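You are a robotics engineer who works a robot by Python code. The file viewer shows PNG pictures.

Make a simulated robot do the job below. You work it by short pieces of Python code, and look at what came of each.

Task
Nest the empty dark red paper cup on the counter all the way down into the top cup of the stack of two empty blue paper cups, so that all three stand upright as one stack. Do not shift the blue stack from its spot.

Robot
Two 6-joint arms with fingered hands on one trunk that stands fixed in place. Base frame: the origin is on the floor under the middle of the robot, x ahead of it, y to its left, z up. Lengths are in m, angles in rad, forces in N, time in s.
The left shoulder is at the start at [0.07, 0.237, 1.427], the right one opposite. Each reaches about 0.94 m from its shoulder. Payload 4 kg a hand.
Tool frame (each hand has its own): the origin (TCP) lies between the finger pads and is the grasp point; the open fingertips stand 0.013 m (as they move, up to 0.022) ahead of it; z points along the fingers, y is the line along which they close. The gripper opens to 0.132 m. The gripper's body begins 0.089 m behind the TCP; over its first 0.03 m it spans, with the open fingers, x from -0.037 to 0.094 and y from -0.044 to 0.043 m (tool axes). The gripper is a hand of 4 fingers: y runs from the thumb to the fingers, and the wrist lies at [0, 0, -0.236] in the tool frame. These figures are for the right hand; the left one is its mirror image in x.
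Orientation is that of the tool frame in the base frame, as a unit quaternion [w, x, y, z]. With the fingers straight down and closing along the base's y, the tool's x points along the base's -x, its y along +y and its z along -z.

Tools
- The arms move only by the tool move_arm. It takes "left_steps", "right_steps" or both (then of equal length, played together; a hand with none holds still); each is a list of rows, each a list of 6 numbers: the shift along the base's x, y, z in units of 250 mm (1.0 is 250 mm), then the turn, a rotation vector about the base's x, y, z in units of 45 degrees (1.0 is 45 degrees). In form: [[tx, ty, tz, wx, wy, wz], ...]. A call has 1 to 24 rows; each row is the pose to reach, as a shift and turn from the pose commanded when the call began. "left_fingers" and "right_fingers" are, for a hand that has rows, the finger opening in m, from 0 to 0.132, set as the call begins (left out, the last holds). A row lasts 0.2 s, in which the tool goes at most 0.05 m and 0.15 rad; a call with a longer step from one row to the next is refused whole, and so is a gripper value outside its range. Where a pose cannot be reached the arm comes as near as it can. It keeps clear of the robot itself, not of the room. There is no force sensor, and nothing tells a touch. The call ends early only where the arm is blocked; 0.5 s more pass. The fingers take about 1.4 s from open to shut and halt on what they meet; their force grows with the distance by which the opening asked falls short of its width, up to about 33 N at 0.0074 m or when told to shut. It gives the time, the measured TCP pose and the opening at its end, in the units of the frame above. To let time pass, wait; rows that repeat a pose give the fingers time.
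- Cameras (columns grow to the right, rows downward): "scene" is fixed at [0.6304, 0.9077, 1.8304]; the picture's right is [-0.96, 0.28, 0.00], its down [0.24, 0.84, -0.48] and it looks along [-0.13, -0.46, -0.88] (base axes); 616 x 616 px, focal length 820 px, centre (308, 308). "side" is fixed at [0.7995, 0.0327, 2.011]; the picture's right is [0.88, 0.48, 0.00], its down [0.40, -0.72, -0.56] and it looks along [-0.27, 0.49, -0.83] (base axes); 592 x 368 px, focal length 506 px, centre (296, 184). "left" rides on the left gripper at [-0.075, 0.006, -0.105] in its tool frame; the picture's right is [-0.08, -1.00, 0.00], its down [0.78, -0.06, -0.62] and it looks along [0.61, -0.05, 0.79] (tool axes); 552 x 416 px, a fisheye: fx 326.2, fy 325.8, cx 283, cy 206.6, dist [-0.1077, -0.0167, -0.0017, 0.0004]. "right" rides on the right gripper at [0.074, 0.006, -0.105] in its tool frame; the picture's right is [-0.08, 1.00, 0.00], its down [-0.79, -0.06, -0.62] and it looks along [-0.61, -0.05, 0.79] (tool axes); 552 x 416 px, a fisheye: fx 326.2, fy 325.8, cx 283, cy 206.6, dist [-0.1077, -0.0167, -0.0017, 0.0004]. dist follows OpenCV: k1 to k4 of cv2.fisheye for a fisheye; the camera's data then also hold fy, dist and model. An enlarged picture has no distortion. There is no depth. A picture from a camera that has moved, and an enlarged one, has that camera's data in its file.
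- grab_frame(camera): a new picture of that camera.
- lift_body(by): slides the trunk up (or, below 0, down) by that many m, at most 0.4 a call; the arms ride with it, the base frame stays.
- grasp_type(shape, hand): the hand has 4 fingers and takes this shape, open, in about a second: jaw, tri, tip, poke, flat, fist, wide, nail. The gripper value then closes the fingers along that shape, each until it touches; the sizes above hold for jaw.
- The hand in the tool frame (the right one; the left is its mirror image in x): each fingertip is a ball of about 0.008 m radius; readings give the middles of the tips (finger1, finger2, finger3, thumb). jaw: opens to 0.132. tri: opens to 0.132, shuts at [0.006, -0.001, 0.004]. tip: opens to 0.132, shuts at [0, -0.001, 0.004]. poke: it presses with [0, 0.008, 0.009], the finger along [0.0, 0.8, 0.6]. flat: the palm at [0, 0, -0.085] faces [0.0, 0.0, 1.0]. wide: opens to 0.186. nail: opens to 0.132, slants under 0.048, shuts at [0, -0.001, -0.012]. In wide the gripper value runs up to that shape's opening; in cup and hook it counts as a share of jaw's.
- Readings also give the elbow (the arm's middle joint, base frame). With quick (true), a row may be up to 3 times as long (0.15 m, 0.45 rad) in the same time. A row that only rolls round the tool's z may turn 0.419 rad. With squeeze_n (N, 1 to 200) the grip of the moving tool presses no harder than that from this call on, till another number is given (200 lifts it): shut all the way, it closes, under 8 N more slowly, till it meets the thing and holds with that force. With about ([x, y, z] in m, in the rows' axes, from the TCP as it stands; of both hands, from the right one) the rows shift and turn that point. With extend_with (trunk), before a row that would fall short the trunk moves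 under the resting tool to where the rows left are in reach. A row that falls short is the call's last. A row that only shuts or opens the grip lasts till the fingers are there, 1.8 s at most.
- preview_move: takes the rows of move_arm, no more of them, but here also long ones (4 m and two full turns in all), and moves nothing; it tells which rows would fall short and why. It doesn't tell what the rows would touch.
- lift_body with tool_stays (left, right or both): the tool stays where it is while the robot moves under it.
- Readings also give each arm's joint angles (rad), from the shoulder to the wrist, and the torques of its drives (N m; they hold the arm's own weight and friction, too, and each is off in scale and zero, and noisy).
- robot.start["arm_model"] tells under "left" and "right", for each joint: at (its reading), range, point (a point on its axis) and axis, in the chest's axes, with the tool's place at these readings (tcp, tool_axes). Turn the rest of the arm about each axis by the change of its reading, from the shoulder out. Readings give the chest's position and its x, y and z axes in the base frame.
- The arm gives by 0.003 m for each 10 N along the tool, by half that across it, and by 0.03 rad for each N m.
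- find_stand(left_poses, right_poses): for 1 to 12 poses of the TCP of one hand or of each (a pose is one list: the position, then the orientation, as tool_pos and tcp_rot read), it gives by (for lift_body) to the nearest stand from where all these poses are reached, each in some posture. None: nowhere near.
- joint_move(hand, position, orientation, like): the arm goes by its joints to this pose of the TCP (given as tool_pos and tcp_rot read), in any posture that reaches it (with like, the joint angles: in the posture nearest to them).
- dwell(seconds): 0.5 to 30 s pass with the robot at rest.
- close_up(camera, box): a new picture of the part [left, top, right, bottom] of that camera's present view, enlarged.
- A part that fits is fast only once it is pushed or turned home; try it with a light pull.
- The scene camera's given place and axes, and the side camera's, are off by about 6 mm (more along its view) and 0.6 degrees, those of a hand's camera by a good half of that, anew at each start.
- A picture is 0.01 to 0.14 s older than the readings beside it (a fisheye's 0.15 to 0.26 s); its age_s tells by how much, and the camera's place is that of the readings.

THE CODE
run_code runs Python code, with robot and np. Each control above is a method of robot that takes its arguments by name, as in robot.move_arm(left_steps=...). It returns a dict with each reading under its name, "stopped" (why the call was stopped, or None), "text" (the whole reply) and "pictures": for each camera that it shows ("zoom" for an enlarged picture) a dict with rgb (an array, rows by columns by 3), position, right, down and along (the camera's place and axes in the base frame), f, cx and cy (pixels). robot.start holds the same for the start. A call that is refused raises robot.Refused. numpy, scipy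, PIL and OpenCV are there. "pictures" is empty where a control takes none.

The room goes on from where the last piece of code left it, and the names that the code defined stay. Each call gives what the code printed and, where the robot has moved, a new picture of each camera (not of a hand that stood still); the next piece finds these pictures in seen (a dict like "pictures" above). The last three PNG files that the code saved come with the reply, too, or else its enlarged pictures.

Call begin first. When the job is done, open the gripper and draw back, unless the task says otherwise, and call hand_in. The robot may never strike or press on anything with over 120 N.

Request:
begin()

```text
The code runs in /workdir/runs/start0.
clock: 0.0
left_tool_pos: [0.3784, 0.3891, 1.2285]
left_tcp_rot: [0.0, 0.0, 1.0, 0.0]
left_gripper_width: 0.1316
left_shape: jaw
left_fingertips: [[-0.0232, 0.074, 0.0054], [0.0001, 0.0739, 0.005], [0.0237, 0.0743, 0.0057], [-0.0001, -0.0755, 0.0045]]
left_joint angles: [0.016, 1.778, 0.0, 2.293, -1.403, 1.445, -0.86]
left_joint torques: [5.84, 14.11, 0.09, -0.61, 0.15, 0.06, 0.18]
left_elbow: [0.0997, 0.5877, 1.5015]
right_tool_pos: [0.6985, -0.2373, 1.1115]
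right_tcp_rot: [0.0, 0.0, 1.0, 0.0]
right_gripper_width: 0.132
right_shape: jaw
right_fingertips: [[0.0229, 0.074, 0.0047], [0.0001, 0.0735, 0.0053], [-0.0229, 0.0737, 0.0056], [-0.0004, -0.075, 0.0042]]
right_joint angles: [0.922, 0.0, 0.0, 1.073, 0.0, -1.995, -1.571]
right_joint torques: [28.01, -1.53, -1.74, 4.43, 0.15, -0.46, 0.13]
right_elbow: [0.3746, -0.2394, 1.2395]
trunk travel left (down, up): [-0.91, 0.03]
chest position: [-0.0001, 0.001, 1.4272]
chest axes: [[1.0, 0.0, -0.0003], [0.0, 1.0, -0.0001], [0.0003, 0.0001, 1.0]]
at 0 s; pictures: scene, right, left, side
```

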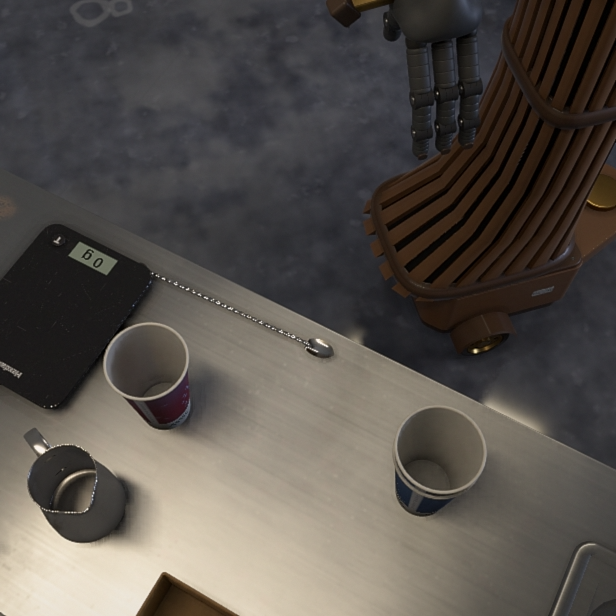

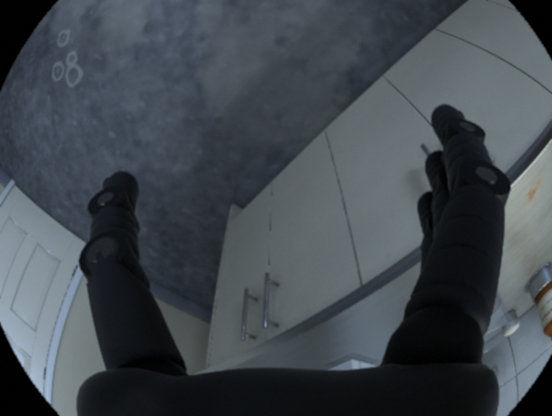

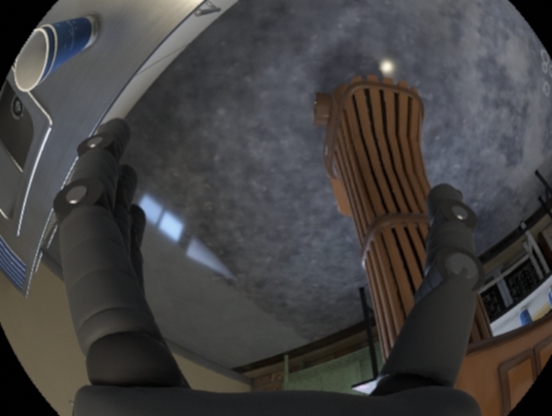

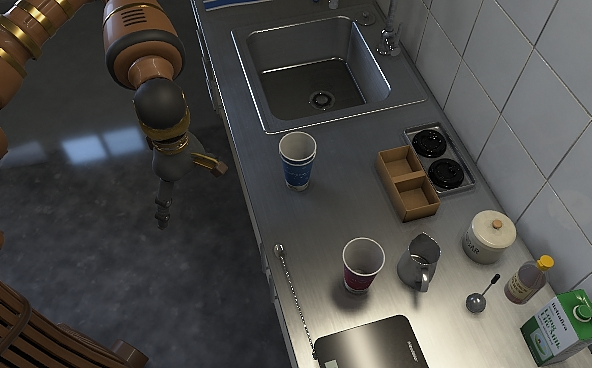

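```python
import json
print(robot.start.keys())
for k,v in robot.start['pictures'].items():
    print(k,{a:(b if a!='rgb' else b.shape) for a,b in v.items()})
print(robot.start['arm_model'])
z1=robot.close_up(camera='scene',box=[80,300,230,450])
z2=robot.close_up(camera='scene',box=[365,385,515,535])
print({a:(b if a!='rgb' else b.shape) for a,b in z1['pictures']['zoom'].items()})
```

```text
dict_keys(['stopped', 'text', 'clock', 'left_tool_pos', 'left_tcp_rot', 'left_gripper_width', 'left_shape', 'left_fingertips', 'left_joint angles', 'left_joint torques', 'left_elbow', 'right_tool_pos', 'right_tcp_rot', 'right_gripper_width', 'right_shape', 'right_fingertips', 'right_joint angles', 'right_joint torques', 'right_elbow', 'trunk travel left (down, up)', 'chest position', 'chest axes', 'pictures', 'arm_model'])
scene {'position': array([0.6304, 0.9077, 1.8304]), 'right': array([-0.9609,  0.2768,  0.    ]), 'down': array([ 0.2433,  0.8445, -0.4771]), 'along': array([-0.1321, -0.4585, -0.8788]), 'f': 820.5, 'cx': 308.0, 'cy': 308.0, 'age_s': 0.016, 'rgb': (616, 616, 3)}
right {'position': array([ 0.6261, -0.2325,  1.2158]), 'right': array([ 7.73e-02,  9.97e-01, -5.00e-04]), 'down': array([ 0.7847, -0.0606,  0.6168]), 'along': array([ 0.615 , -0.0481, -0.7871]), 'f': 326.2, 'cx': 283.0, 'cy': 206.6, 'fy': 325.8, 'dist': array([-0.1077, -0.0167, -0.0017,  0.0004]), 'model': 'fisheye', 'age_s': 0.216, 'rgb': (416, 552, 3)}
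left {'position': array([0.4526, 0.3971, 1.3326]), 'right': array([ 7.75e-02, -9.97e-01, -7.00e-04]), 'down': array([-0.7849, -0.0614,  0.6166]), 'along': array([-0.6148, -0.0472, -0.7873]), 'f': 326.2, 'cx': 283.0, 'cy': 206.6, 'fy': 325.8, 'dist': array([-0.1077, -0.0167, -0.0017,  0.0004]), 'model': 'fisheye', 'age_s': 0.163, 'rgb': (416, 552, 3)}
side {'position': array([0.7995, 0.0327, 2.011 ]), 'right': array([0.8762, 0.4819, 0.    ]), 'down': array([ 0.3981, -0.7239, -0.5635]), 'along': array([-0.2716,  0.4938, -0.8261]), 'f': 505.5, 'cx': 296.0, 'cy': 184.0, 'age_s': 0.023, 'rgb': (368, 592, 3)}
{'left': {'at': [0.01518, 1.77832, 0.0, 2.29266, -1.40412, 1.44548, -0.86097], 'range': [[-1.15192, 2.96706], [-0.40143, 2.56563], [0.0, 0.0], [0.03491, 2.51327], [-2.86234, 2.86234], [-2.00713, 2.00713], [-3.00197, 3.00197]], 'point': [[0.0695, 0.1636, 0.0003], [0.0695, 0.2366, 0.0003], [0.0692, 0.3418, 0.0225], [0.0997, 0.5873, 0.0747], [0.2025, 0.5396, 0.0662], [0.3773, 0.3894, 0.0372], [0.3773, 0.3894, -0.0178]], 'axis': [[0.0, -1.0, -0.0001], [0.9999, 0.0, 0.0154], [0.0, 0.0, 0.0], [0.0151, 0.2062, -0.9784], [-0.7525, 0.6467, 0.1246], [0.6518, 0.7584, 0.0003], [-0.0004, 0.0, 1.0]], 'slides': [False, False, False, False, False, False, False], 'tcp': [0.3774, 0.3894, -0.1991], 'tool_axes': [[-1.0, 0.0, -0.0004], [0.0, 1.0, 0.0], [0.0004, 0.0, -1.0]]}, 'right': {'at': [0.92171, 0.0, 0.0, 1.07355, -0.00017, -1.99526, -1.5708], 'range': [[-1.15192, 2.96706], [-0.40143, 2.56563], [0.0, 0.0], [0.03491, 2.51327], [-2.86234, 2.86234], [-2.00713, 2.00713], [-3.00197, 3.00197]], 'point': [[0.0695, -0.1639, 0.0003], [0.0695, -0.2369, 0.0003], [0.1552, -0.2368, -0.0647], [0.374, -0.2368, -0.1914], [0.4865, -0.2368, -0.1748], [0.6982, -0.2369, -0.0791], [0.6982, -0.2369, -0.1341]],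 'axis': [[0.0, -1.0, -0.0001], [-0.6042, 0.0001, -0.7969], [0.0, 0.0, 0.0], [0.0, -1.0, -0.0001], [0.9111, 0.0, 0.4121], [-0.0001, -1.0, 0.0], [0.0004, 0.0, -1.0]], 'slides': [False, False, False, False, False, False, False], 'tcp': [0.6982, -0.2369, -0.3154], 'tool_axes': [[-1.0, 0.0, -0.0004], [0.0, 1.0, 0.0], [0.0004, 0.0, -1.0]]}}
{'position': array([0.6304, 0.9077, 1.8304]), 'right': array([-0.9609,  0.2768,  0.    ]), 'down': array([ 0.2433,  0.8445, -0.4771]), 'along': array([-0.1321, -0.4585, -0.8788]), 'f': 3369.7, 'cx': 936.3, 'cy': 32.9, 'age_s': 0.016, 'rgb': (616, 616, 3)}
at 0 s; pictures: 002_zoom.png, 003_zoom.png
```

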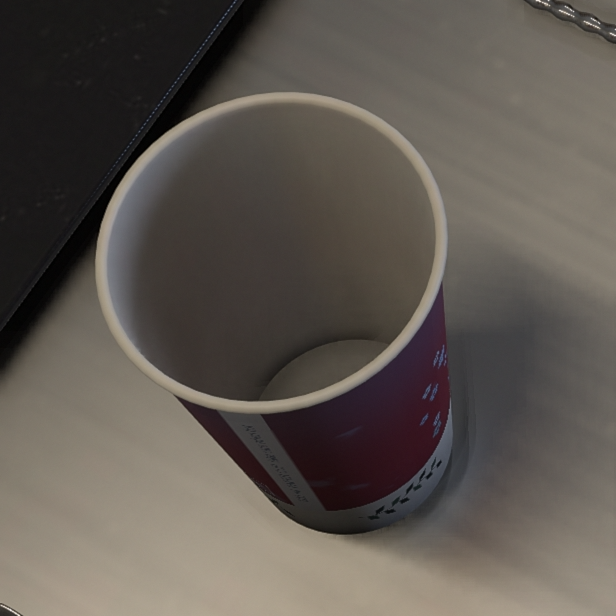

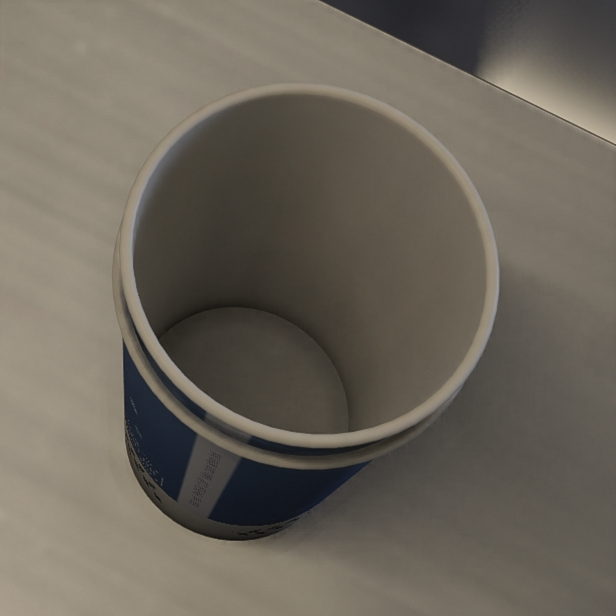

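```python
z3=robot.close_up(camera='side',box=[315,230,411,300])
z4=robot.close_up(camera='side',box=[250,125,346,195])
for z in (z2,z3,z4): print({a:(b if a!='rgb' else b.shape) for a,b in z['pictures']['zoom'].items()})
```

```text
{'position': array([0.6304, 0.9077, 1.8304]), 'right': array([-0.9609,  0.2768,  0.    ]), 'down': array([ 0.2433,  0.8445, -0.4771]), 'along': array([-0.1321, -0.4585, -0.8788]), 'f': 3369.7, 'cx': -234.1, 'cy': -316.2, 'age_s': 0.016, 'rgb': (616, 616, 3)}
{'position': array([0.7995, 0.0327, 2.011 ]), 'right': array([0.8762, 0.4819, 0.    ]), 'down': array([ 0.3981, -0.7239, -0.5635]), 'along': array([-0.2716,  0.4938, -0.8261]), 'f': 2657.7, 'cx': -56.2, 'cy': -241.8, 'age_s': 0.023, 'rgb': (368, 592, 3)}
{'position': array([0.7995, 0.0327, 2.011 ]), 'right': array([0.8762, 0.4819, 0.    ]), 'down': array([ 0.3981, -0.7239, -0.5635]), 'along': array([-0.2716,  0.4938, -0.8261]), 'f': 2657.7, 'cx': 285.5, 'cy': 310.2, 'age_s': 0.023, 'rgb': (368, 592, 3)}
at 0 s; pictures: 004_zoom.png, 005_zoom.png
```

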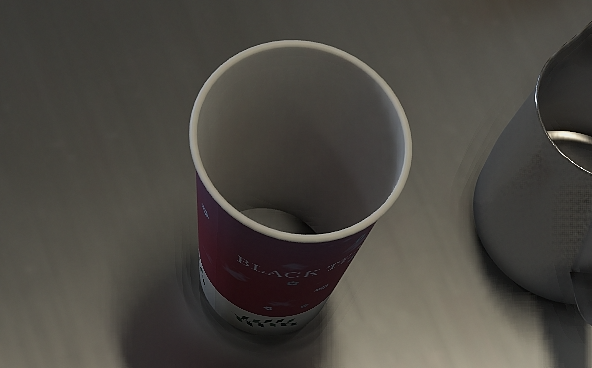

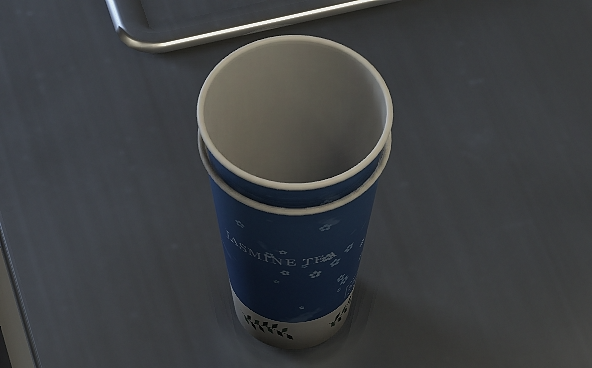

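```python
import cv2
from scipy.optimize import least_squares
from scipy.ndimage import map_coordinates, gaussian_filter
from PIL import Image, ImageDraw
Z1,Z2,Z3,Z4=[z['pictures']['zoom'] for z in (z1,z2,z3,z4)]
def ray(p,u,v):
    if p.get('model')=='fisheye':
        K=np.array([[p['f'],0,p['cx']],[0,p['fy'],p['cy']],[0,0,1]])
        x,y=cv2.fisheye.undistortPoints(np.array([[[u,v]]],float),K,np.array(p['dist'],float))[0,0]
    else:
        x=(u-p['cx'])/p['f'];y=(v-p['cy'])/p['f']
    d=x*p['right']+y*p['down']+p['along']
    return d/np.linalg.norm(d)
def proj(p,P):
    P=np.atleast_2d(P)-p['position']
    c=np.stack([P@p['right'],P@p['down'],P@p['along']],1)
    if p.get('model')=='fisheye':
        r=np.hypot(c[:,0],c[:,1]);th=np.arctan2(r,c[:,2]);k=p['dist']
        td=th*(1+k[0]*th**2+k[1]*th**4+k[2]*th**6+k[3]*th**8)
        return np.stack([p['cx']+p['f']*td*c[:,0]/r,p['cy']+p['fy']*td*c[:,1]/r],1)
    return np.stack([p['cx']+p['f']*c[:,0]/c[:,2],p['cy']+p['f']*c[:,1]/c[:,2]],1)
def onz(p,u,v,z):
    d=ray(p,u,v);return p['position']+d*(z-p['position'][2])/d[2]
def tri(obs):
    A=np.zeros((3,3));b=np.zeros(3)
    for p,u,v in obs:
        d=ray(p,u,v);M=np.eye(3)-np.outer(d,d);A+=M;b+=M@p['position']
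    X=np.linalg.solve(A,b)
    return X,[np.linalg.norm(np.cross(X-p['position'],ray(p,u,v))) for p,u,v in obs]
def fitc(p,pts,z):
    Q=np.array([onz(p,u,v,z)[:2] for u,v in pts])
    r=least_squares(lambda a:np.hypot(*(Q-a[:2]).T)-a[2],[*Q.mean(0),0.04])
    return r.x,np.abs(r.fun).max()
R1=[(96,262),(288,92),(448,238),(255,413),(150,146),(396,129),(396,356),(135,357)]
R3=[(190,132),(292,40),(412,148),(310,243),(226,59),(380,77),(385,213),(221,204)]
B2=[(120,255),(302,83),(499,275),(320,448),(173,129),(442,141),(452,398),(177,392)]
B4=[(197,110),(294,35),(393,117),(298,190),(226,56),(364,58),(367,166),(225,165)]
for z in (0.98,1.0,1.02,1.04,1.06,1.08):
    print(z,'red',fitc(Z1,R1,z),fitc(Z3,R3,z))
    print(z,'blue',fitc(Z2,B2,z),fitc(Z4,B4,z))
```

```text
0.98 red (array([0.69823534, 0.47823648, 0.04866884]), np.float64(0.0009719626816036483)) (array([0.68915617, 0.54992546, 0.04756533]), np.float64(0.0007656435842906609))
0.98 blue (array([0.41319559, 0.66934199, 0.0500692 ]), np.float64(0.0007967165672452814)) (array([0.40708463, 0.75603245, 0.04872566]), np.float64(0.0005790720958220655))
1.0 red (array([0.69663996, 0.48833675, 0.04752423]), np.float64(0.0009491037282072998)) (array([0.69129669, 0.53989199, 0.04664263]), np.float64(0.0007507911388604863))
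1.0 blue (array([0.41830388, 0.67494777, 0.04889166]), np.float64(0.0007779791124384872)) (array([0.41469696, 0.74200078, 0.04778044]), np.float64(0.0005678388837780171))
1.02 red (array([0.69504459, 0.49843702, 0.04637961]), np.float64(0.0009262447751971215)) (array([0.69343721, 0.52985852, 0.04571993]), np.float64(0.0007359386933680004))
1.02 blue (array([0.42341217, 0.68055356, 0.04771411]), np.float64(0.0007592416578937819)) (array([0.42230928, 0.72796911, 0.04683523]), np.float64(0.0005566056717324561))
1.04 red (array([0.69344921, 0.50853729, 0.045235  ]), np.float64(0.000903385821874797)) (array([0.69557773, 0.51982505, 0.04479722]), np.float64(0.0007210862478304811))
1.04 blue (array([0.42852046, 0.68615935, 0.04653657]), np.float64(0.0007405042031418813)) (array([0.42992161, 0.71393745, 0.04589002]), np.float64(0.0005453724596684653))
1.06 red (array([0.69185384, 0.51863756, 0.04409039]), np.float64(0.0008805268686490272)) (array([0.69771825, 0.50979158, 0.04387452]), np.float64(0.0007062338025118006))
1.06 blue (array([0.43362875, 0.69176513, 0.04535902]), np.float64(0.0007217667486155641)) (array([0.43753394, 0.69990578, 0.04494481]), np.float64(0.0005341392475350301))
1.08 red (array([0.69025847, 0.52873783, 0.04294578]), np.float64(0.0008576679153370695)) (array([0.69985877, 0.49975811, 0.04295182]), np.float64(0.0006913813570001495))
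1.08 blue (array([0.43873703, 0.69737092, 0.04418148]), np.float64(0.0007030292938581886)) (array([0.44514626, 0.68587411, 0.0439996 ]), np.float64(0.0005229060355294718))
at 0 s; pictures: none, as the robot has not moved
```

```python
S=robot.start['pictures']['scene'];D=robot.start['pictures']['side']
def circ(c,r,z,n=72):
    a=np.linspace(0,2*np.pi,n+1);return np.stack([c[0]+r*np.cos(a),c[1]+r*np.sin(a),np.full(n+1,z)],1)
def draw(p,curves,name=None,sc=1,gain=1):
    im=Image.fromarray(np.clip(p['rgb']*float(gain),0,255).astype(np.uint8));im=im.resize((im.width*sc,im.height*sc),Image.LANCZOS);d=ImageDraw.Draw(im)
    for c in curves:
        q=(proj(p,c)+0.0)*sc
        for a in q: d.ellipse([a[0]-1,a[1]-1,a[0]+1,a[1]+1],fill=(0,255,0))
    if name: im.save(name)
    return im
for z in (0.90,0.91,0.92,0.93):
    print(z,fitc(Z1,[(280,512),(310,528),(345,533),(385,527),(420,508),(445,475)],z),fitc(Z2,[(128,462),(150,500),(190,529),(235,540),(275,533)],z))
print('spoon',tri([(S,319,348),(D,279,250)]))
print('spoon end',tri([(S,150,272),(D,316,357)]))
print('jug spout',tri([(S,92,512),(D,424,233)]))
print('box corner',tri([(S,163,573),(D,404,211)]))
for n,(u,v) in dict(edge1=(0,168),edge2=(616,468),sc1=(153,270),sc2=(55,408),sc3=(50,224),jugb=(85,505),sink=(585,545)).items(): print(n,onz(S,u,v,0.917))
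```

```text
0.9 (array([0.69313195, 0.5044057 , 0.03077422]), np.float64(0.0003832180445273656)) (array([0.43146899, 0.6875386 , 0.0304017 ]), np.float64(9.547242537833942e-05))
0.91 (array([0.6924577 , 0.50874034, 0.03044346]), np.float64(0.0003790991919549215)) (array([0.43360712, 0.6899049 , 0.03007494]), np.float64(9.444628152056878e-05))
0.92 (array([0.69178345, 0.51307497, 0.03011269]), np.float64(0.00037498033935305305)) (array([0.43574524, 0.69227121, 0.02974818]), np.float64(9.34201376986063e-05))
0.93 (array([0.69110921, 0.5174096 , 0.02978193]), np.float64(0.00037086148676565567)) (array([0.43788336, 0.69463752, 0.02942142]), np.float64(9.239399373802554e-05))
spoon (array([0.49832358, 0.49398111, 0.92752045]), [np.float64(0.0011675745070243344), np.float64(0.0011675745070243778)])
spoon end (array([0.68313091, 0.3187195 , 0.90753435]), [np.float64(0.007396990573199242), np.float64(0.007396990573199384)])
jug spout (array([0.78256872, 0.64667301, 1.01804417]), [np.float64(0.00449415788231008), np.float64(0.004494157882309973)])
box corner (array([0.72498884, 0.71178995, 0.97005428]), [np.float64(0.002314260439521639), np.float64(0.002314260439521647)])
edge1 [0.84470797 0.09841636 0.917     ]
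edge2 [0.21181997 0.72920495 0.917     ]
sc1 [0.6710799  0.32140633 0.917     ]
sc2 [0.81937306 0.47785556 0.917     ]
sc3 [0.79013183 0.21216449 0.917     ]
jugb [0.8027854 0.6033703 0.917    ]
sink [0.28338841 0.79887629 0.917     ]
at 0 s; pictures: none, as the robot has not moved
```

```python
from scipy.spatial.transform import Rotation as Rot
def q2R(q): return Rot.from_quat([q[1],q[2],q[3],q[0]])
def R2q(R):
    q=R.as_quat();return [float(q[3]),float(q[0]),float(q[1]),float(q[2])]
R0=q2R([0,0,1,0])
def Ryaw(deg): return Rot.from_euler('z',deg,degrees=True)*R0
cmd={'left':[np.array(robot.start['left_tool_pos']),R0],'right':[np.array(robot.start['right_tool_pos']),R0]}
def row(hand,p,R):
    p0,Ra=cmd[hand]
    return [*map(float,(np.array(p)-p0)/0.25),*map(float,(R*Ra.inv()).as_rotvec()/(np.pi/4))]
for yaw in (0,45,-45,90):
    rows=[row('left',p,Ryaw(yaw)) for p in ([0.694,0.515,1.22],[0.694,0.515,1.04],[0.694,0.515,1.23],[0.438,0.694,1.23],[0.438,0.694,1.07])]
    print(yaw,robot.preview_move(left_steps=rows)['text'])
print(robot.find_stand(left_poses=[[*p,*R2q(Ryaw(0))] for p in ([0.694,0.515,1.22],[0.694,0.515,1.04],[0.438,0.694,1.23],[0.438,0.694,1.07])])['text'])
```

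```text
0 left hand would fall short: row 1, 2, 3, 4 (row 1: joint 2 at its end (1 is at the shoulder); short by 0.121 m and 0.0 rad; another posture of the arm reaches the last pose; with extend_with the robot looks for a place from which the rows are in reach)
left fingertips at the last pose, as now bent (base frame): [[0.46, 0.768, 1.064], [0.437, 0.768, 1.064], [0.414, 0.768, 1.064], [0.437, 0.618, 1.065]]
45 left hand would fall short: row 1, 2, 3, 4 (row 1: joint 2 at its end (1 is at the shoulder); short by 0.121 m and 0.279 rad; another posture of the arm reaches the last pose; with extend_with the robot looks for a place from which the rows are in reach)
left fingertips at the last pose, as now bent (base frame): [[0.401, 0.763, 1.064], [0.385, 0.747, 1.064], [0.369, 0.73, 1.064], [0.491, 0.641, 1.065]]
-45 left hand would fall short: row 1, 2, 3, 4 (row 1: joint 2 at its end (1 is at the shoulder); short by 0.121 m and 0.279 rad; another posture of the arm reaches the last pose; with extend_with the robot looks for a place from which the rows are in reach)
left fingertips at the last pose, as now bent (base frame): [[0.506, 0.73, 1.064], [0.49, 0.747, 1.064], [0.473, 0.763, 1.064], [0.384, 0.641, 1.065]]
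90 left hand would fall short: row 1, 2, 3, 4 (row 1: joint 2 at its end (1 is at the shoulder); short by 0.119 m and 0.559 rad; another posture of the arm reaches the last pose; with extend_with the robot looks for a place from which the rows are in reach)
left fingertips at the last pose, as now bent (base frame): [[0.363, 0.717, 1.064], [0.363, 0.694, 1.064], [0.363, 0.671, 1.064], [0.513, 0.694, 1.065]]
by: None
at 0 s; pictures: scene, side
```

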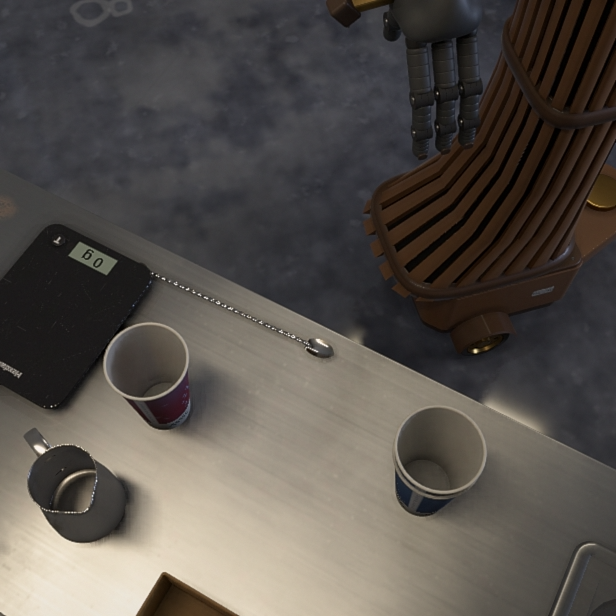

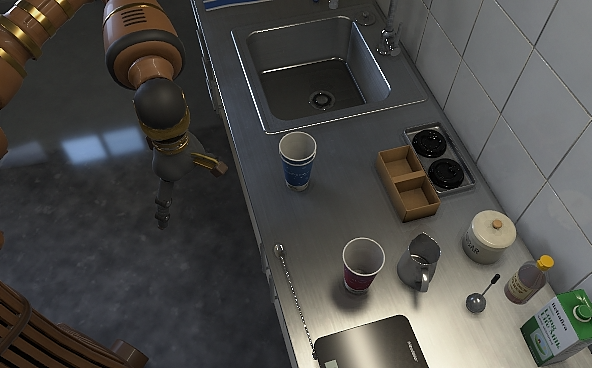

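```python
AM=robot.start['arm_model']
def fk(hand,q,chest=np.array([0,0,1.4272]),full=False):
    m=AM[hand];R=np.eye(3);t=np.zeros(3);pts=[]
    for i in range(7):
        p=np.array(m['point'][i]);a=np.array(m['axis'][i]);pts.append(R@p+t+chest)
        if np.linalg.norm(a)<.5: continue
        Ri=Rot.from_rotvec(a/np.linalg.norm(a)*(q[i]-m['at'][i])).as_matrix()
        t=t+R@(p-Ri@p);R=R@Ri
    P=R@np.array(m['tcp'])+t+chest;Rt=R@np.array(m['tool_axes']).T
    return (P,Rt,pts) if full else (P,Rt)
idx=[0,1,3,4,5,6]
def ik(hand,p,R,q0,cz=1.4272):
    rg=np.array(AM[hand]['range'])[idx]
    def f(x):
        q=np.zeros(7);q[idx]=x;P,Rt=fk(hand,q,np.array([0,0,cz]))
        return np.r_[P-p,0.3*(Rot.from_matrix(Rt)*R.inv()).as_rotvec()]
    r=least_squares(f,np.clip(np.array(q0)[idx],rg[:,0]+1e-3,rg[:,1]-1e-3),bounds=(rg[:,0],rg[:,1]),max_nfev=60)
    q=np.zeros(7);q[idx]=r.x;return q,np.linalg.norm(r.fun)
rng=np.random.default_rng(0)
def allik(hand,p,R,cz=1.4272,n=14):
    rg=np.array(AM[hand]['range']);out=[];best=None
    for k in range(n):
        q,e=ik(hand,np.array(p),R,rng.uniform(rg[:,0],rg[:,1]+1e-9),cz)
        if best is None or e<best[1]: best=(q,e)
        if e<1e-3 and not any(np.abs(q-o).max()<0.05 for o in out): out.append(q)
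    return out,best
for cz in (1.4272,1.33):
  for p in ([0.694,0.515,1.04],[0.694,0.515,1.22],[0.438,0.694,1.22],[0.438,0.694,1.07]):
    o,b=allik('left',p,R0,cz)
    print(cz,p,[np.round(q,2).tolist() for q in o], 'best',np.round(b[0],2),round(b[1],4))
```

```text
1.4272 [0.694, 0.515, 1.04] [[1.15, 0.42, 0.0, 0.35, 0.17, -1.53, 1.18]] best [ 1.15  0.42  0.    0.35  0.17 -1.53  1.18] 0.0
1.4272 [0.694, 0.515, 1.22] [[1.27, 0.44, 0.0, 0.64, 0.13, -1.94, 1.19]] best [ 1.27  0.44  0.    0.64  0.13 -1.94  1.19] 0.0
1.4272 [0.438, 0.694, 1.22] [[-0.19, 1.78, 0.0, 1.34, -1.32, 1.43, -1.8], [-0.19, 1.78, 0.0, 1.34, 1.82, -1.43, 1.34], [0.35, 1.36, 0.0, 1.34, 1.29, -1.86, 1.33]] best [ 0.35  1.36  0.    1.34  1.29 -1.86  1.33] 0.0
1.4272 [0.438, 0.694, 1.07] [[0.13, 1.22, 0.0, 1.28, 1.19, -1.6, 1.29], [-0.77, 1.93, 0.0, 1.28, 2.15, -0.94, 1.22], [0.13, 1.22, 0.0, 1.28, -1.95, 1.6, -1.85]] best [ 0.13  1.22  0.    1.28 -1.95  1.6  -1.85] 0.0
1.33 [0.694, 0.515, 1.04] [[1.15, 0.44, 0.0, 0.62, 0.18, -1.8, 1.21]] best [ 1.15  0.44  0.    0.62  0.18 -1.8   1.21] 0.0
1.33 [0.694, 0.515, 1.22] [[1.52, 0.42, 0.0, 0.47, 0.02, -1.99, 1.16]] best [ 1.52  0.42  0.    0.47  0.02 -1.99  1.16] 0.0
1.33 [0.438, 0.694, 1.22] [[-0.13, 1.93, 0.0, 1.27, 1.96, -1.55, 1.29], [-0.13, 1.93, 0.0, 1.27, -1.18, 1.55, -1.85]] best [-0.13  1.93  0.    1.27 -1.18  1.55 -1.85] 0.0
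1.33 [0.438, 0.694, 1.07] [[0.2, 1.36, 0.0, 1.34, 1.32, -1.72, 1.34], [0.2, 1.36, 0.0, 1.34, -1.82, 1.72, -1.8], [-0.33, 1.78, 0.0, 1.34, -1.29, 1.3, -1.81], [-0.33, 1.78, 0.0, 1.34, 1.85, -1.3, 1.33]] best [ 0.2   1.36  0.    1.34  1.32 -1.72  1.34] 0.0
at 0 s; pictures: none, as the robot has not moved
```

```python
for cz in (1.4272,1.455):
    q=np.array([1.15,0.42,0,0.35,0.17,-1.53,1.18])
    print('chest',cz)
    path=[[0.694,0.515,1.04],[0.694,0.515,1.10],[0.694,0.515,1.15],[0.66,0.54,1.16],[0.62,0.567,1.18],[0.58,0.595,1.2],[0.54,0.623,1.215],[0.5,0.65,1.22],[0.47,0.672,1.22],[0.438,0.694,1.22],[0.438,0.694,1.15],[0.438,0.694,1.07]]
    for p in path:
        q,e=ik('left',np.array(p),R0,q,cz)
        print(p,np.round(q,2),round(e,4),'elbow',np.round(fk('left',q,np.array([0,0,cz]),True)[2][3],2))
for p in ([0.45,0.55,1.22],[0.5,0.45,1.2],[0.42,0.62,1.22]):
    o,b=allik('left',p,R0)
    print(p,[np.round(q,2).tolist() for q in o])
```

```text
chest 1.4272
[0.694, 0.515, 1.04] [ 1.15  0.42  0.    0.35  0.17 -1.53  1.18] 0.0 elbow [0.38 0.38 1.32]
[0.694, 0.515, 1.1] [ 1.12  0.43  0.    0.56  0.18 -1.72  1.2 ] 0.0 elbow [0.38 0.39 1.32]
[0.694, 0.515, 1.15] [ 1.17  0.44  0.    0.63  0.17 -1.83  1.21] 0.0 elbow [0.38 0.39 1.33]
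[0.66, 0.54, 1.16] [ 1.05  0.52  0.    0.84  0.27 -1.94  1.21] 0.0 elbow [0.36 0.42 1.3 ]
[0.62, 0.567, 1.18] [ 0.98  0.62  0.    0.97  0.37 -2.01  1.2 ] 0.0095 elbow [0.33 0.45 1.29]
[0.58, 0.595, 1.2] [ 0.85  0.77  0.    1.13  0.57 -2.01  1.24] 0.0285 elbow [0.28 0.49 1.28]
[0.54, 0.623, 1.215] [ 0.67  0.97  0.    1.32  0.85 -2.01  1.34] 0.0284 elbow [0.22 0.53 1.29]
[0.5, 0.65, 1.22] [ 0.59  1.1   0.    1.35  0.99 -2.01  1.35] 0.0147 elbow [0.19 0.56 1.31]
[0.47, 0.672, 1.22] [ 0.55  1.17  0.    1.32  1.05 -2.01  1.32] 0.0013 elbow [0.17 0.57 1.32]
[0.438, 0.694, 1.22] [ 0.35  1.36  0.    1.34  1.29 -1.86  1.33] 0.0 elbow [0.12 0.59 1.37]
[0.438, 0.694, 1.15] [ 0.17  1.35  0.    1.33  1.31 -1.69  1.34] 0.0 elbow [0.11 0.59 1.35]
[0.438, 0.694, 1.07] [ 0.13  1.22  0.    1.28  1.19 -1.6   1.29] 0.0 elbow [0.12 0.57 1.31]
chest 1.455
[0.694, 0.515, 1.04] [ 1.2   0.41  0.    0.18  0.15 -1.4   1.17] 0.0032 elbow [0.39 0.38 1.36]
[0.694, 0.515, 1.1] [ 1.12  0.43  0.    0.49  0.18 -1.65  1.2 ] 0.0 elbow [0.38 0.38 1.34]
[0.694, 0.515, 1.15] [ 1.14  0.44  0.    0.6   0.18 -1.77  1.21] 0.0 elbow [0.38 0.39 1.35]
[0.66, 0.54, 1.16] [ 1.02  0.52  0.    0.82  0.28 -1.89  1.21] 0.0 elbow [0.35 0.41 1.32]
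[0.62, 0.567, 1.18] [ 0.92  0.62  0.    1.01  0.4  -1.99  1.22] 0.0 elbow [0.32 0.45 1.3 ]
[0.58, 0.595, 1.2] [ 0.82  0.75  0.    1.13  0.56 -2.01  1.24] 0.0134 elbow [0.28 0.48 1.3 ]
[0.54, 0.623, 1.215] [ 0.68  0.92  0.    1.27  0.78 -2.01  1.3 ] 0.0157 elbow [0.23 0.52 1.31]
[0.5, 0.65, 1.22] [ 0.59  1.05  0.    1.31  0.92 -2.01  1.32] 0.0039 elbow [0.2  0.55 1.32]
[0.47, 0.672, 1.22] [ 0.49  1.17  0.    1.32  1.06 -1.95  1.32] 0.0 elbow [0.16 0.57 1.35]
[0.438, 0.694, 1.22] [ 0.25  1.37  0.    1.34  1.32 -1.77  1.34] 0.0 elbow [0.12 0.59 1.39]
[0.438, 0.694, 1.15] [ 0.15  1.31  0.    1.32  1.28 -1.65  1.33] 0.0 elbow [0.11 0.58 1.37]
[0.438, 0.694, 1.07] [ 0.14  1.16  0.    1.24  1.14 -1.57  1.27] 0.0 elbow [0.12 0.57 1.32]
[0.45, 0.55, 1.22] [[0.29, 1.31, 0.0, 1.76, 1.38, -1.91, 1.77], [-0.14, 1.83, 0.0, 1.76, -1.34, 1.38, -1.38], [-0.14, 1.83, 0.0, 1.76, 1.8, -1.38, 1.76]]
[0.5, 0.45, 1.2] [[-0.52, 2.37, 0.0, 1.81, 2.25, -0.89, 1.79], [-0.52, 2.37, 0.0, 1.81, -0.89, 0.89, -1.35]]
[0.42, 0.62, 1.22] []
at 0 s; pictures: none, as the robot has not moved
```

```python
for z in (1.16,1.21):
    print('z',z,' columns x=0.40..0.70 step .05; joint6 (or -- unreachable)')
    for y in np.arange(0.50,0.76,0.04):
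        s=''
        for x in np.arange(0.40,0.71,0.05):
            q,e=ik('left',np.array([x,y,z]),R0,[0.7,0.9,0,1.1,0.7,-1.9,1.3])
            s+=f'{q[5]:6.2f}' if e<1e-3 else '   -- '
        print(round(y,2),s)
qa=np.array(robot.start['left_joint angles'])
qb,e=ik('left',np.array([0.42,0.58,1.23]),R0,[0.29,1.31,0,1.76,1.38,-1.91,1.77]);print(qb,e)
for t in np.linspace(0,1,9):
    P,Rt,pts=fk('left',qa+(qb-qa)*t,full=True);print(np.round(P,2),np.round(Rt[:,2],2),np.round(pts[5],2))
```

```text
z 1.16  columns x=0.40..0.70 step .05; joint6 (or -- unreachable)
0.5    --  -1.88   --    --    --    --  -1.85
0.54    --  -1.78   --    --    --  -1.97 -1.70
0.58    --  -1.71 -2.01   --    --  -1.89   -- 
0.62    --  -1.71 -1.98   --  -1.96 -1.75   -- 
0.66    --  -1.75 -1.95 -1.97 -1.86   --    -- 
0.7    --  -1.80 -1.93 -1.89   --    --    -- 
0.74    --  -1.84 -1.88 -1.74   --    --    -- 
z 1.21  columns x=0.40..0.70 step .05; joint6 (or -- unreachable)
0.5    --  -2.00   --    --    --    --  -1.93
0.54    --  -1.89   --    --    --    --  -1.78
0.58    --  -1.83   --    --    --  -1.97   -- 
0.62    --  -1.83   --    --    --  -1.83   -- 
0.66    --  -1.87   --    --  -1.94   --    -- 
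0.7    --  -1.92   --  -1.98   --    --    -- 
0.74    --  -1.96 -1.98 -1.82   --    --    -- 
[ 0.10707705  1.57050751  0.          1.70859573  1.5886991  -1.71166072
  1.7098138 ] 0.0168415657679584
[0.38 0.39 1.23] [ 0. -0. -1.] [0.38 0.39 1.46]
[0.43 0.29 1.27] [ 0.15 -0.51 -0.85] [0.39 0.41 1.47]
[0.5  0.25 1.36] [ 0.42 -0.77 -0.48] [0.4  0.43 1.47]
[0.59 0.3  1.44] [ 0.73 -0.67 -0.12] [0.41 0.46 1.47]
[0.65 0.41 1.48] [ 0.96 -0.29  0.02] [0.42 0.48 1.47]
[0.66 0.54 1.44] [ 0.98  0.14 -0.15] [0.43 0.5  1.47]
[0.62 0.62 1.35] [ 0.77  0.37 -0.51] [0.43 0.53 1.47]
[0.53 0.62 1.27] [ 0.4   0.3  -0.87] [0.44 0.55 1.47]
[0.43 0.58 1.23] [-0.03  0.   -1.  ] [0.44 0.58 1.47]
at 0 s; pictures: none, as the robot has not moved
```

```python
pt=np.array([0.45,0.58,1.23])
qb,e=ik('left',pt,R0,[0.29,1.31,0,1.76,1.38,-1.91,1.77]);print(qb,e)
try:
    r=robot.joint_move(hand='left',position=pt.tolist(),orientation=[0,0,1,0],like=qb.tolist())
    print(r['text']);cmd['left']=[pt,R0]
except robot.Refused as ex: print('refused',ex)
```

```text
[ 0.30830777  1.34552956  0.          1.6797358   1.38109761 -1.90200444
  1.68314361] 8.99717011229689e-11
clock: 7.4
left_tool_pos: [0.4509, 0.5799, 1.2298]
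left_tcp_rot: [0.001, 0.001, 1.0, -0.001]
left_gripper_width: 0.1317
left_shape: jaw
left_fingertips: [[-0.0232, 0.074, 0.0054], [0.0001, 0.0739, 0.005], [0.0237, 0.0743, 0.0057], [-0.0001, -0.0755, 0.0045]]
left_joint angles: [0.295, 1.363, 0.0, 1.682, 1.4, -1.883, 1.686]
left_joint torques: [9.1, 16.32, -0.33, 1.46, 0.1, 0.06, 0.14]
left_elbow: [0.1229, 0.5859, 1.365]
right_tool_pos: [0.6982, -0.2373, 1.1114]
right_tcp_rot: [0.0, 0.0, 1.0, 0.0]
right_gripper_width: 0.132
right_shape: jaw
right_fingertips: [[0.0229, 0.074, 0.0047], [0.0001, 0.0735, 0.0053], [-0.0229, 0.0737, 0.0056], [-0.0004, -0.075, 0.0042]]
right_joint angles: [0.922, 0.0, 0.0, 1.075, 0.0, -1.997, -1.571]
right_joint torques: [27.75, -1.47, -1.56, 4.14, 0.16, -0.42, 0.09]
right_elbow: [0.3701, -0.237, 1.2359]
trunk travel left (down, up): [-0.91, 0.03]
chest position: [0.0015, -0.001, 1.4263]
chest axes: [[1.0, 0.0, -0.0004], [0.0, 1.0, -0.0001], [0.0004, 0.0001, 1.0]]
at 7 s; pictures: scene, left, side
```

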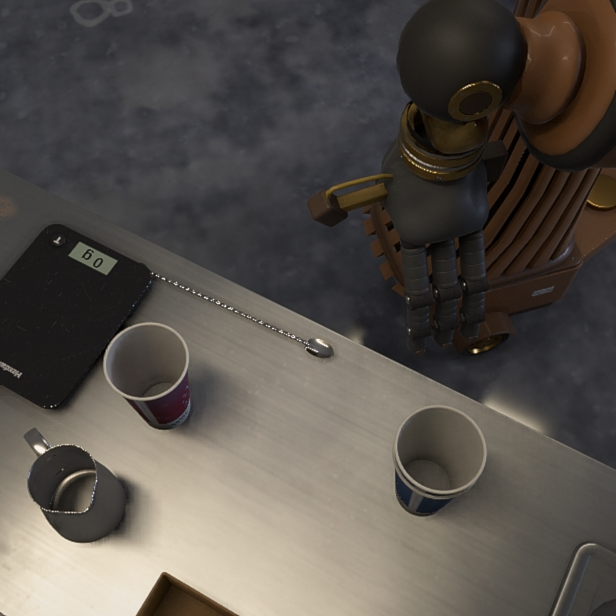

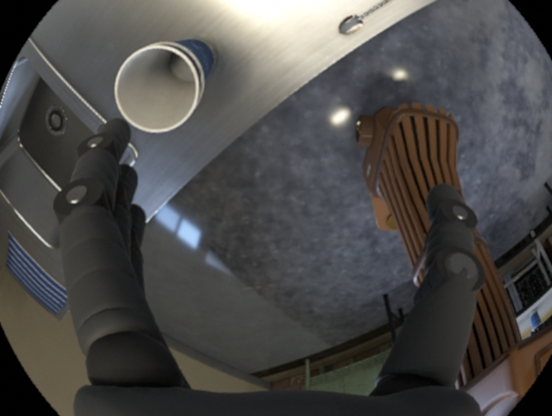

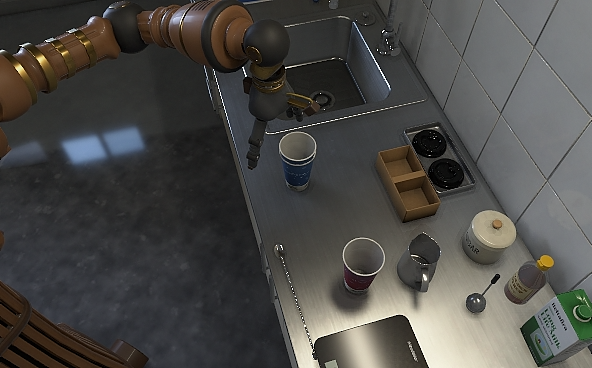

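```python
from scipy.spatial.transform import Slerp
def plan(hand,wps,step=0.03,astep=0.12):
    p,R=cmd[hand];poses=[]
    for w in wps:
        if isinstance(w,tuple): p1,R1_=np.array(w[0],float),w[1]
        else: p1,R1_=np.array(w,float),R
        n=max(1,int(np.ceil(np.linalg.norm(p1-p)/step-1e-6)),int(np.ceil((R1_*R.inv()).magnitude()/astep)))
        sl=Slerp([0,1],Rot.concatenate([R,R1_]))
        for k in range(1,n+1): poses.append((p+(p1-p)*k/n,sl(k/n)))
        p,R=p1,R1_
    return poses
def go(hand,wps,step=0.03,astep=0.12,verbose=True,**kw):
    poses=plan(hand,wps,step,astep);r=None
    for i in range(0,len(poses),24):
        ch=poses[i:i+24]
        r=robot.move_arm(**{hand+'_steps':[row(hand,*c) for c in ch]},**kw)
        cmd[hand]=[ch[-1][0].copy(),ch[-1][1]]
        err=np.linalg.norm(np.array(r[hand+'_tool_pos'])-ch[-1][0])
        if r['stopped'] or err>0.006:
            print('!!',r['text']);cmd[hand]=[np.array(r[hand+'_tool_pos']),q2R(r[hand+'_tcp_rot'])];return r
    if verbose: print({k:r[k] for k in r if k.startswith(hand) and 'tips' not in k and 'shape' not in k},r['chest position'])
    return r
def pre(hand,wps,step=0.04):
    print(robot.preview_move(**{hand+'_steps':[row(hand,*c) for c in plan(hand,wps,step)]})['text'])
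views=[]
views.append((r,seen['left']))
r=go('left',[[0.44,0.694,1.20]])
views.append((r,robot.grab_frame(camera='left')['pictures']['left']))
r=go('left',[[0.44,0.694,1.12]],step=0.02)
views.append((r,robot.grab_frame(camera='left')['pictures']['left']))
ims=[draw(p,[circ((0.438,0.694),0.0447,1.068,36)]) for _,p in views]
W=Image.new('RGB',(552*3,416));[W.paste(im,(552*i,0)) for i,im in enumerate(ims)];W.save('a.png')
```

```text
{'left_tool_pos': [0.4399, 0.6938, 1.2001], 'left_tcp_rot': [0.001, 0.0, 1.0, 0.0], 'left_gripper_width': 0.1317, 'left_joint angles': [0.286, 1.368, 0.0, 1.339, 1.311, -1.801, 1.335], 'left_joint torques': [7.51, 19.48, 0.2, 2.8, 0.08, 0.21, 0.21], 'left_elbow': [0.1213, 0.5878, 1.3653], "left joints allow a turn about the tool's z of": [4.189, -1.571]} [0.0013, -0.0013, 1.4263]
{'left_tool_pos': [0.4429, 0.6947, 1.1194], 'left_tcp_rot': [0.001, 0.0, 1.0, 0.0], 'left_gripper_width': 0.1317, 'left_joint angles': [0.162, 1.297, 0.0, 1.312, 1.267, -1.656, 1.319], 'left_joint torques': [7.03, 20.38, -0.06, 3.17, 0.21, 0.16, 0.25], 'left_elbow': [0.1178, 0.582, 1.3374], "left joints allow a turn about the tool's z of": [4.189, -1.571]} [0.0015, -0.001, 1.4263]
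at 10 s; pictures: scene, left, side, a.png
```

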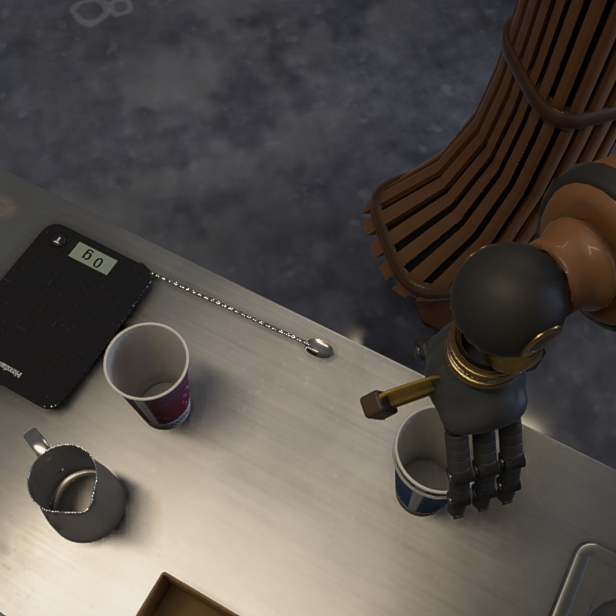

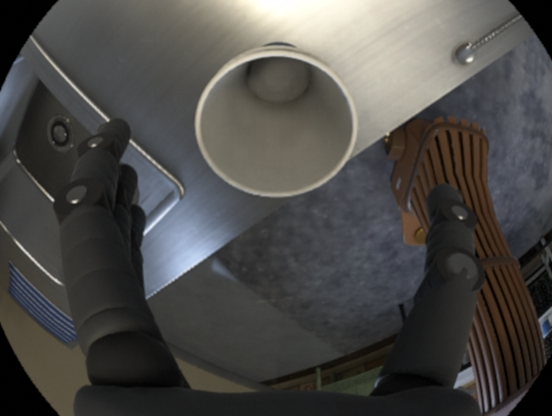

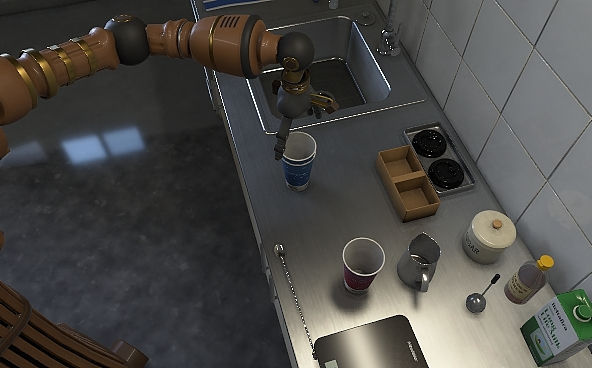

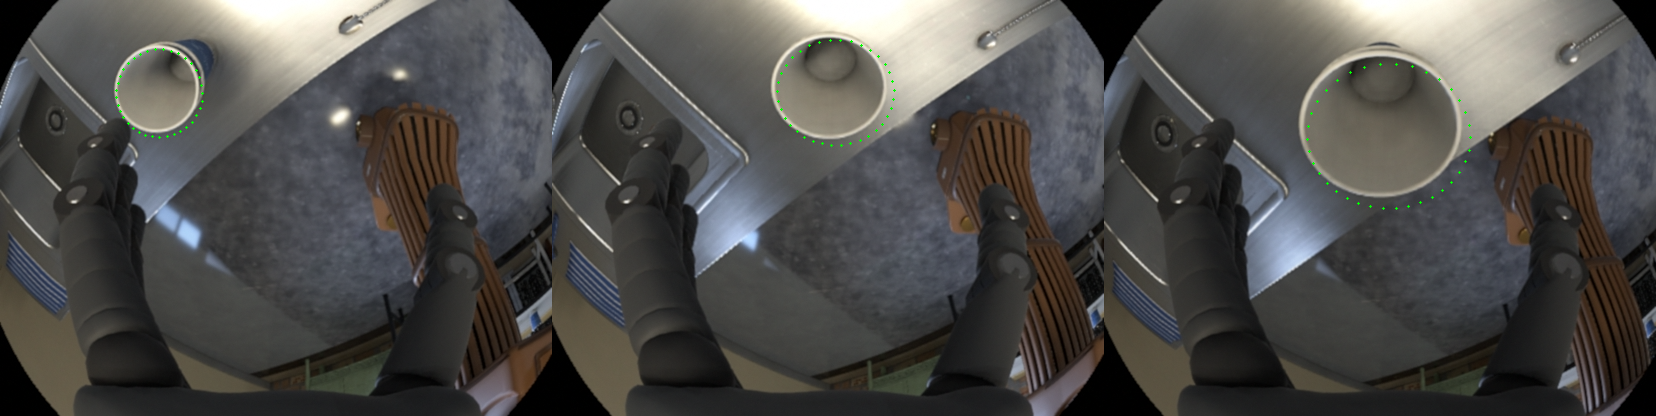

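```python
def snap(c,z,r=0.062,cam='left'):
    g=robot.grab_frame(camera=cam);p=g['pictures'][cam]
    q=proj(p,circ(c,r,z));lo=q.min(0);hi=q.max(0)
    H,Wd=p['rgb'].shape[:2]
    box=[int(max(0,lo[0])),int(max(0,lo[1])),int(min(Wd,hi[0])),int(min(H,hi[1]))]
    zz=robot.close_up(camera=cam,box=box)
    return p,zz['pictures']['zoom']
BC=np.array([0.443,0.697])
cal=[]
def rec(c,z):
    r=robot.dwell(seconds=0.5);p,zz=snap(c,z);cal.append(dict(r=r,p=p,z=zz,c=np.array(c),h=z));print(r['left_tool_pos'],r['left_tcp_rot'])
rec(BC,1.068)
go('left',[([0.443,0.697,1.12],Ryaw(-90))],astep=0.14,verbose=False);rec(BC,1.068)
go('left',[([0.443,0.697,1.12],Ryaw(-179))],astep=0.14,verbose=False);rec(BC,1.068)
go('left',[([0.443,0.697,1.19],Ryaw(-179))],astep=0.14,verbose=False);rec(BC,1.068)
go('left',[([0.443,0.697,1.19],Ryaw(-90)),([0.443,0.697,1.19],Ryaw(0))],astep=0.14,verbose=False);rec(BC,1.068)
W=Image.new('RGB',(552*3,416*2));[W.paste(Image.fromarray(c['z']['rgb']),(552*(i%3),416*(i//3))) for i,c in enumerate(cal)];W.save('a.png')
print({a:(b if a!='rgb' else b.shape) for a,b in cal[0]['z'].items()})
```

```text
[0.443, 0.6948, 1.1194] [0.001, 0.0, 1.0, 0.0]
[0.4434, 0.6967, 1.1209] [0.0, 0.707, 0.707, -0.003]
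[0.4437, 0.6964, 1.1199] [-0.001, 1.0, 0.009, 0.002]
[0.4439, 0.697, 1.1896] [-0.001, 1.0, 0.01, 0.002]
[0.4443, 0.698, 1.1896] [0.0, 0.001, 1.0, 0.0]
{'position': array([0.5164, 0.7013, 1.2249]), 'right': array([ 7.530e-02, -9.971e-01,  5.000e-04]), 'down': array([-0.7871, -0.0591,  0.614 ]), 'along': array([-0.6122, -0.0467, -0.7893]), 'f': 628.3, 'cx': 284.5, 'cy': 487.7, 'age_s': 0.173, 'rgb': (552, 552, 3)}
at 24 s; pictures: scene, left, side, a.png
```

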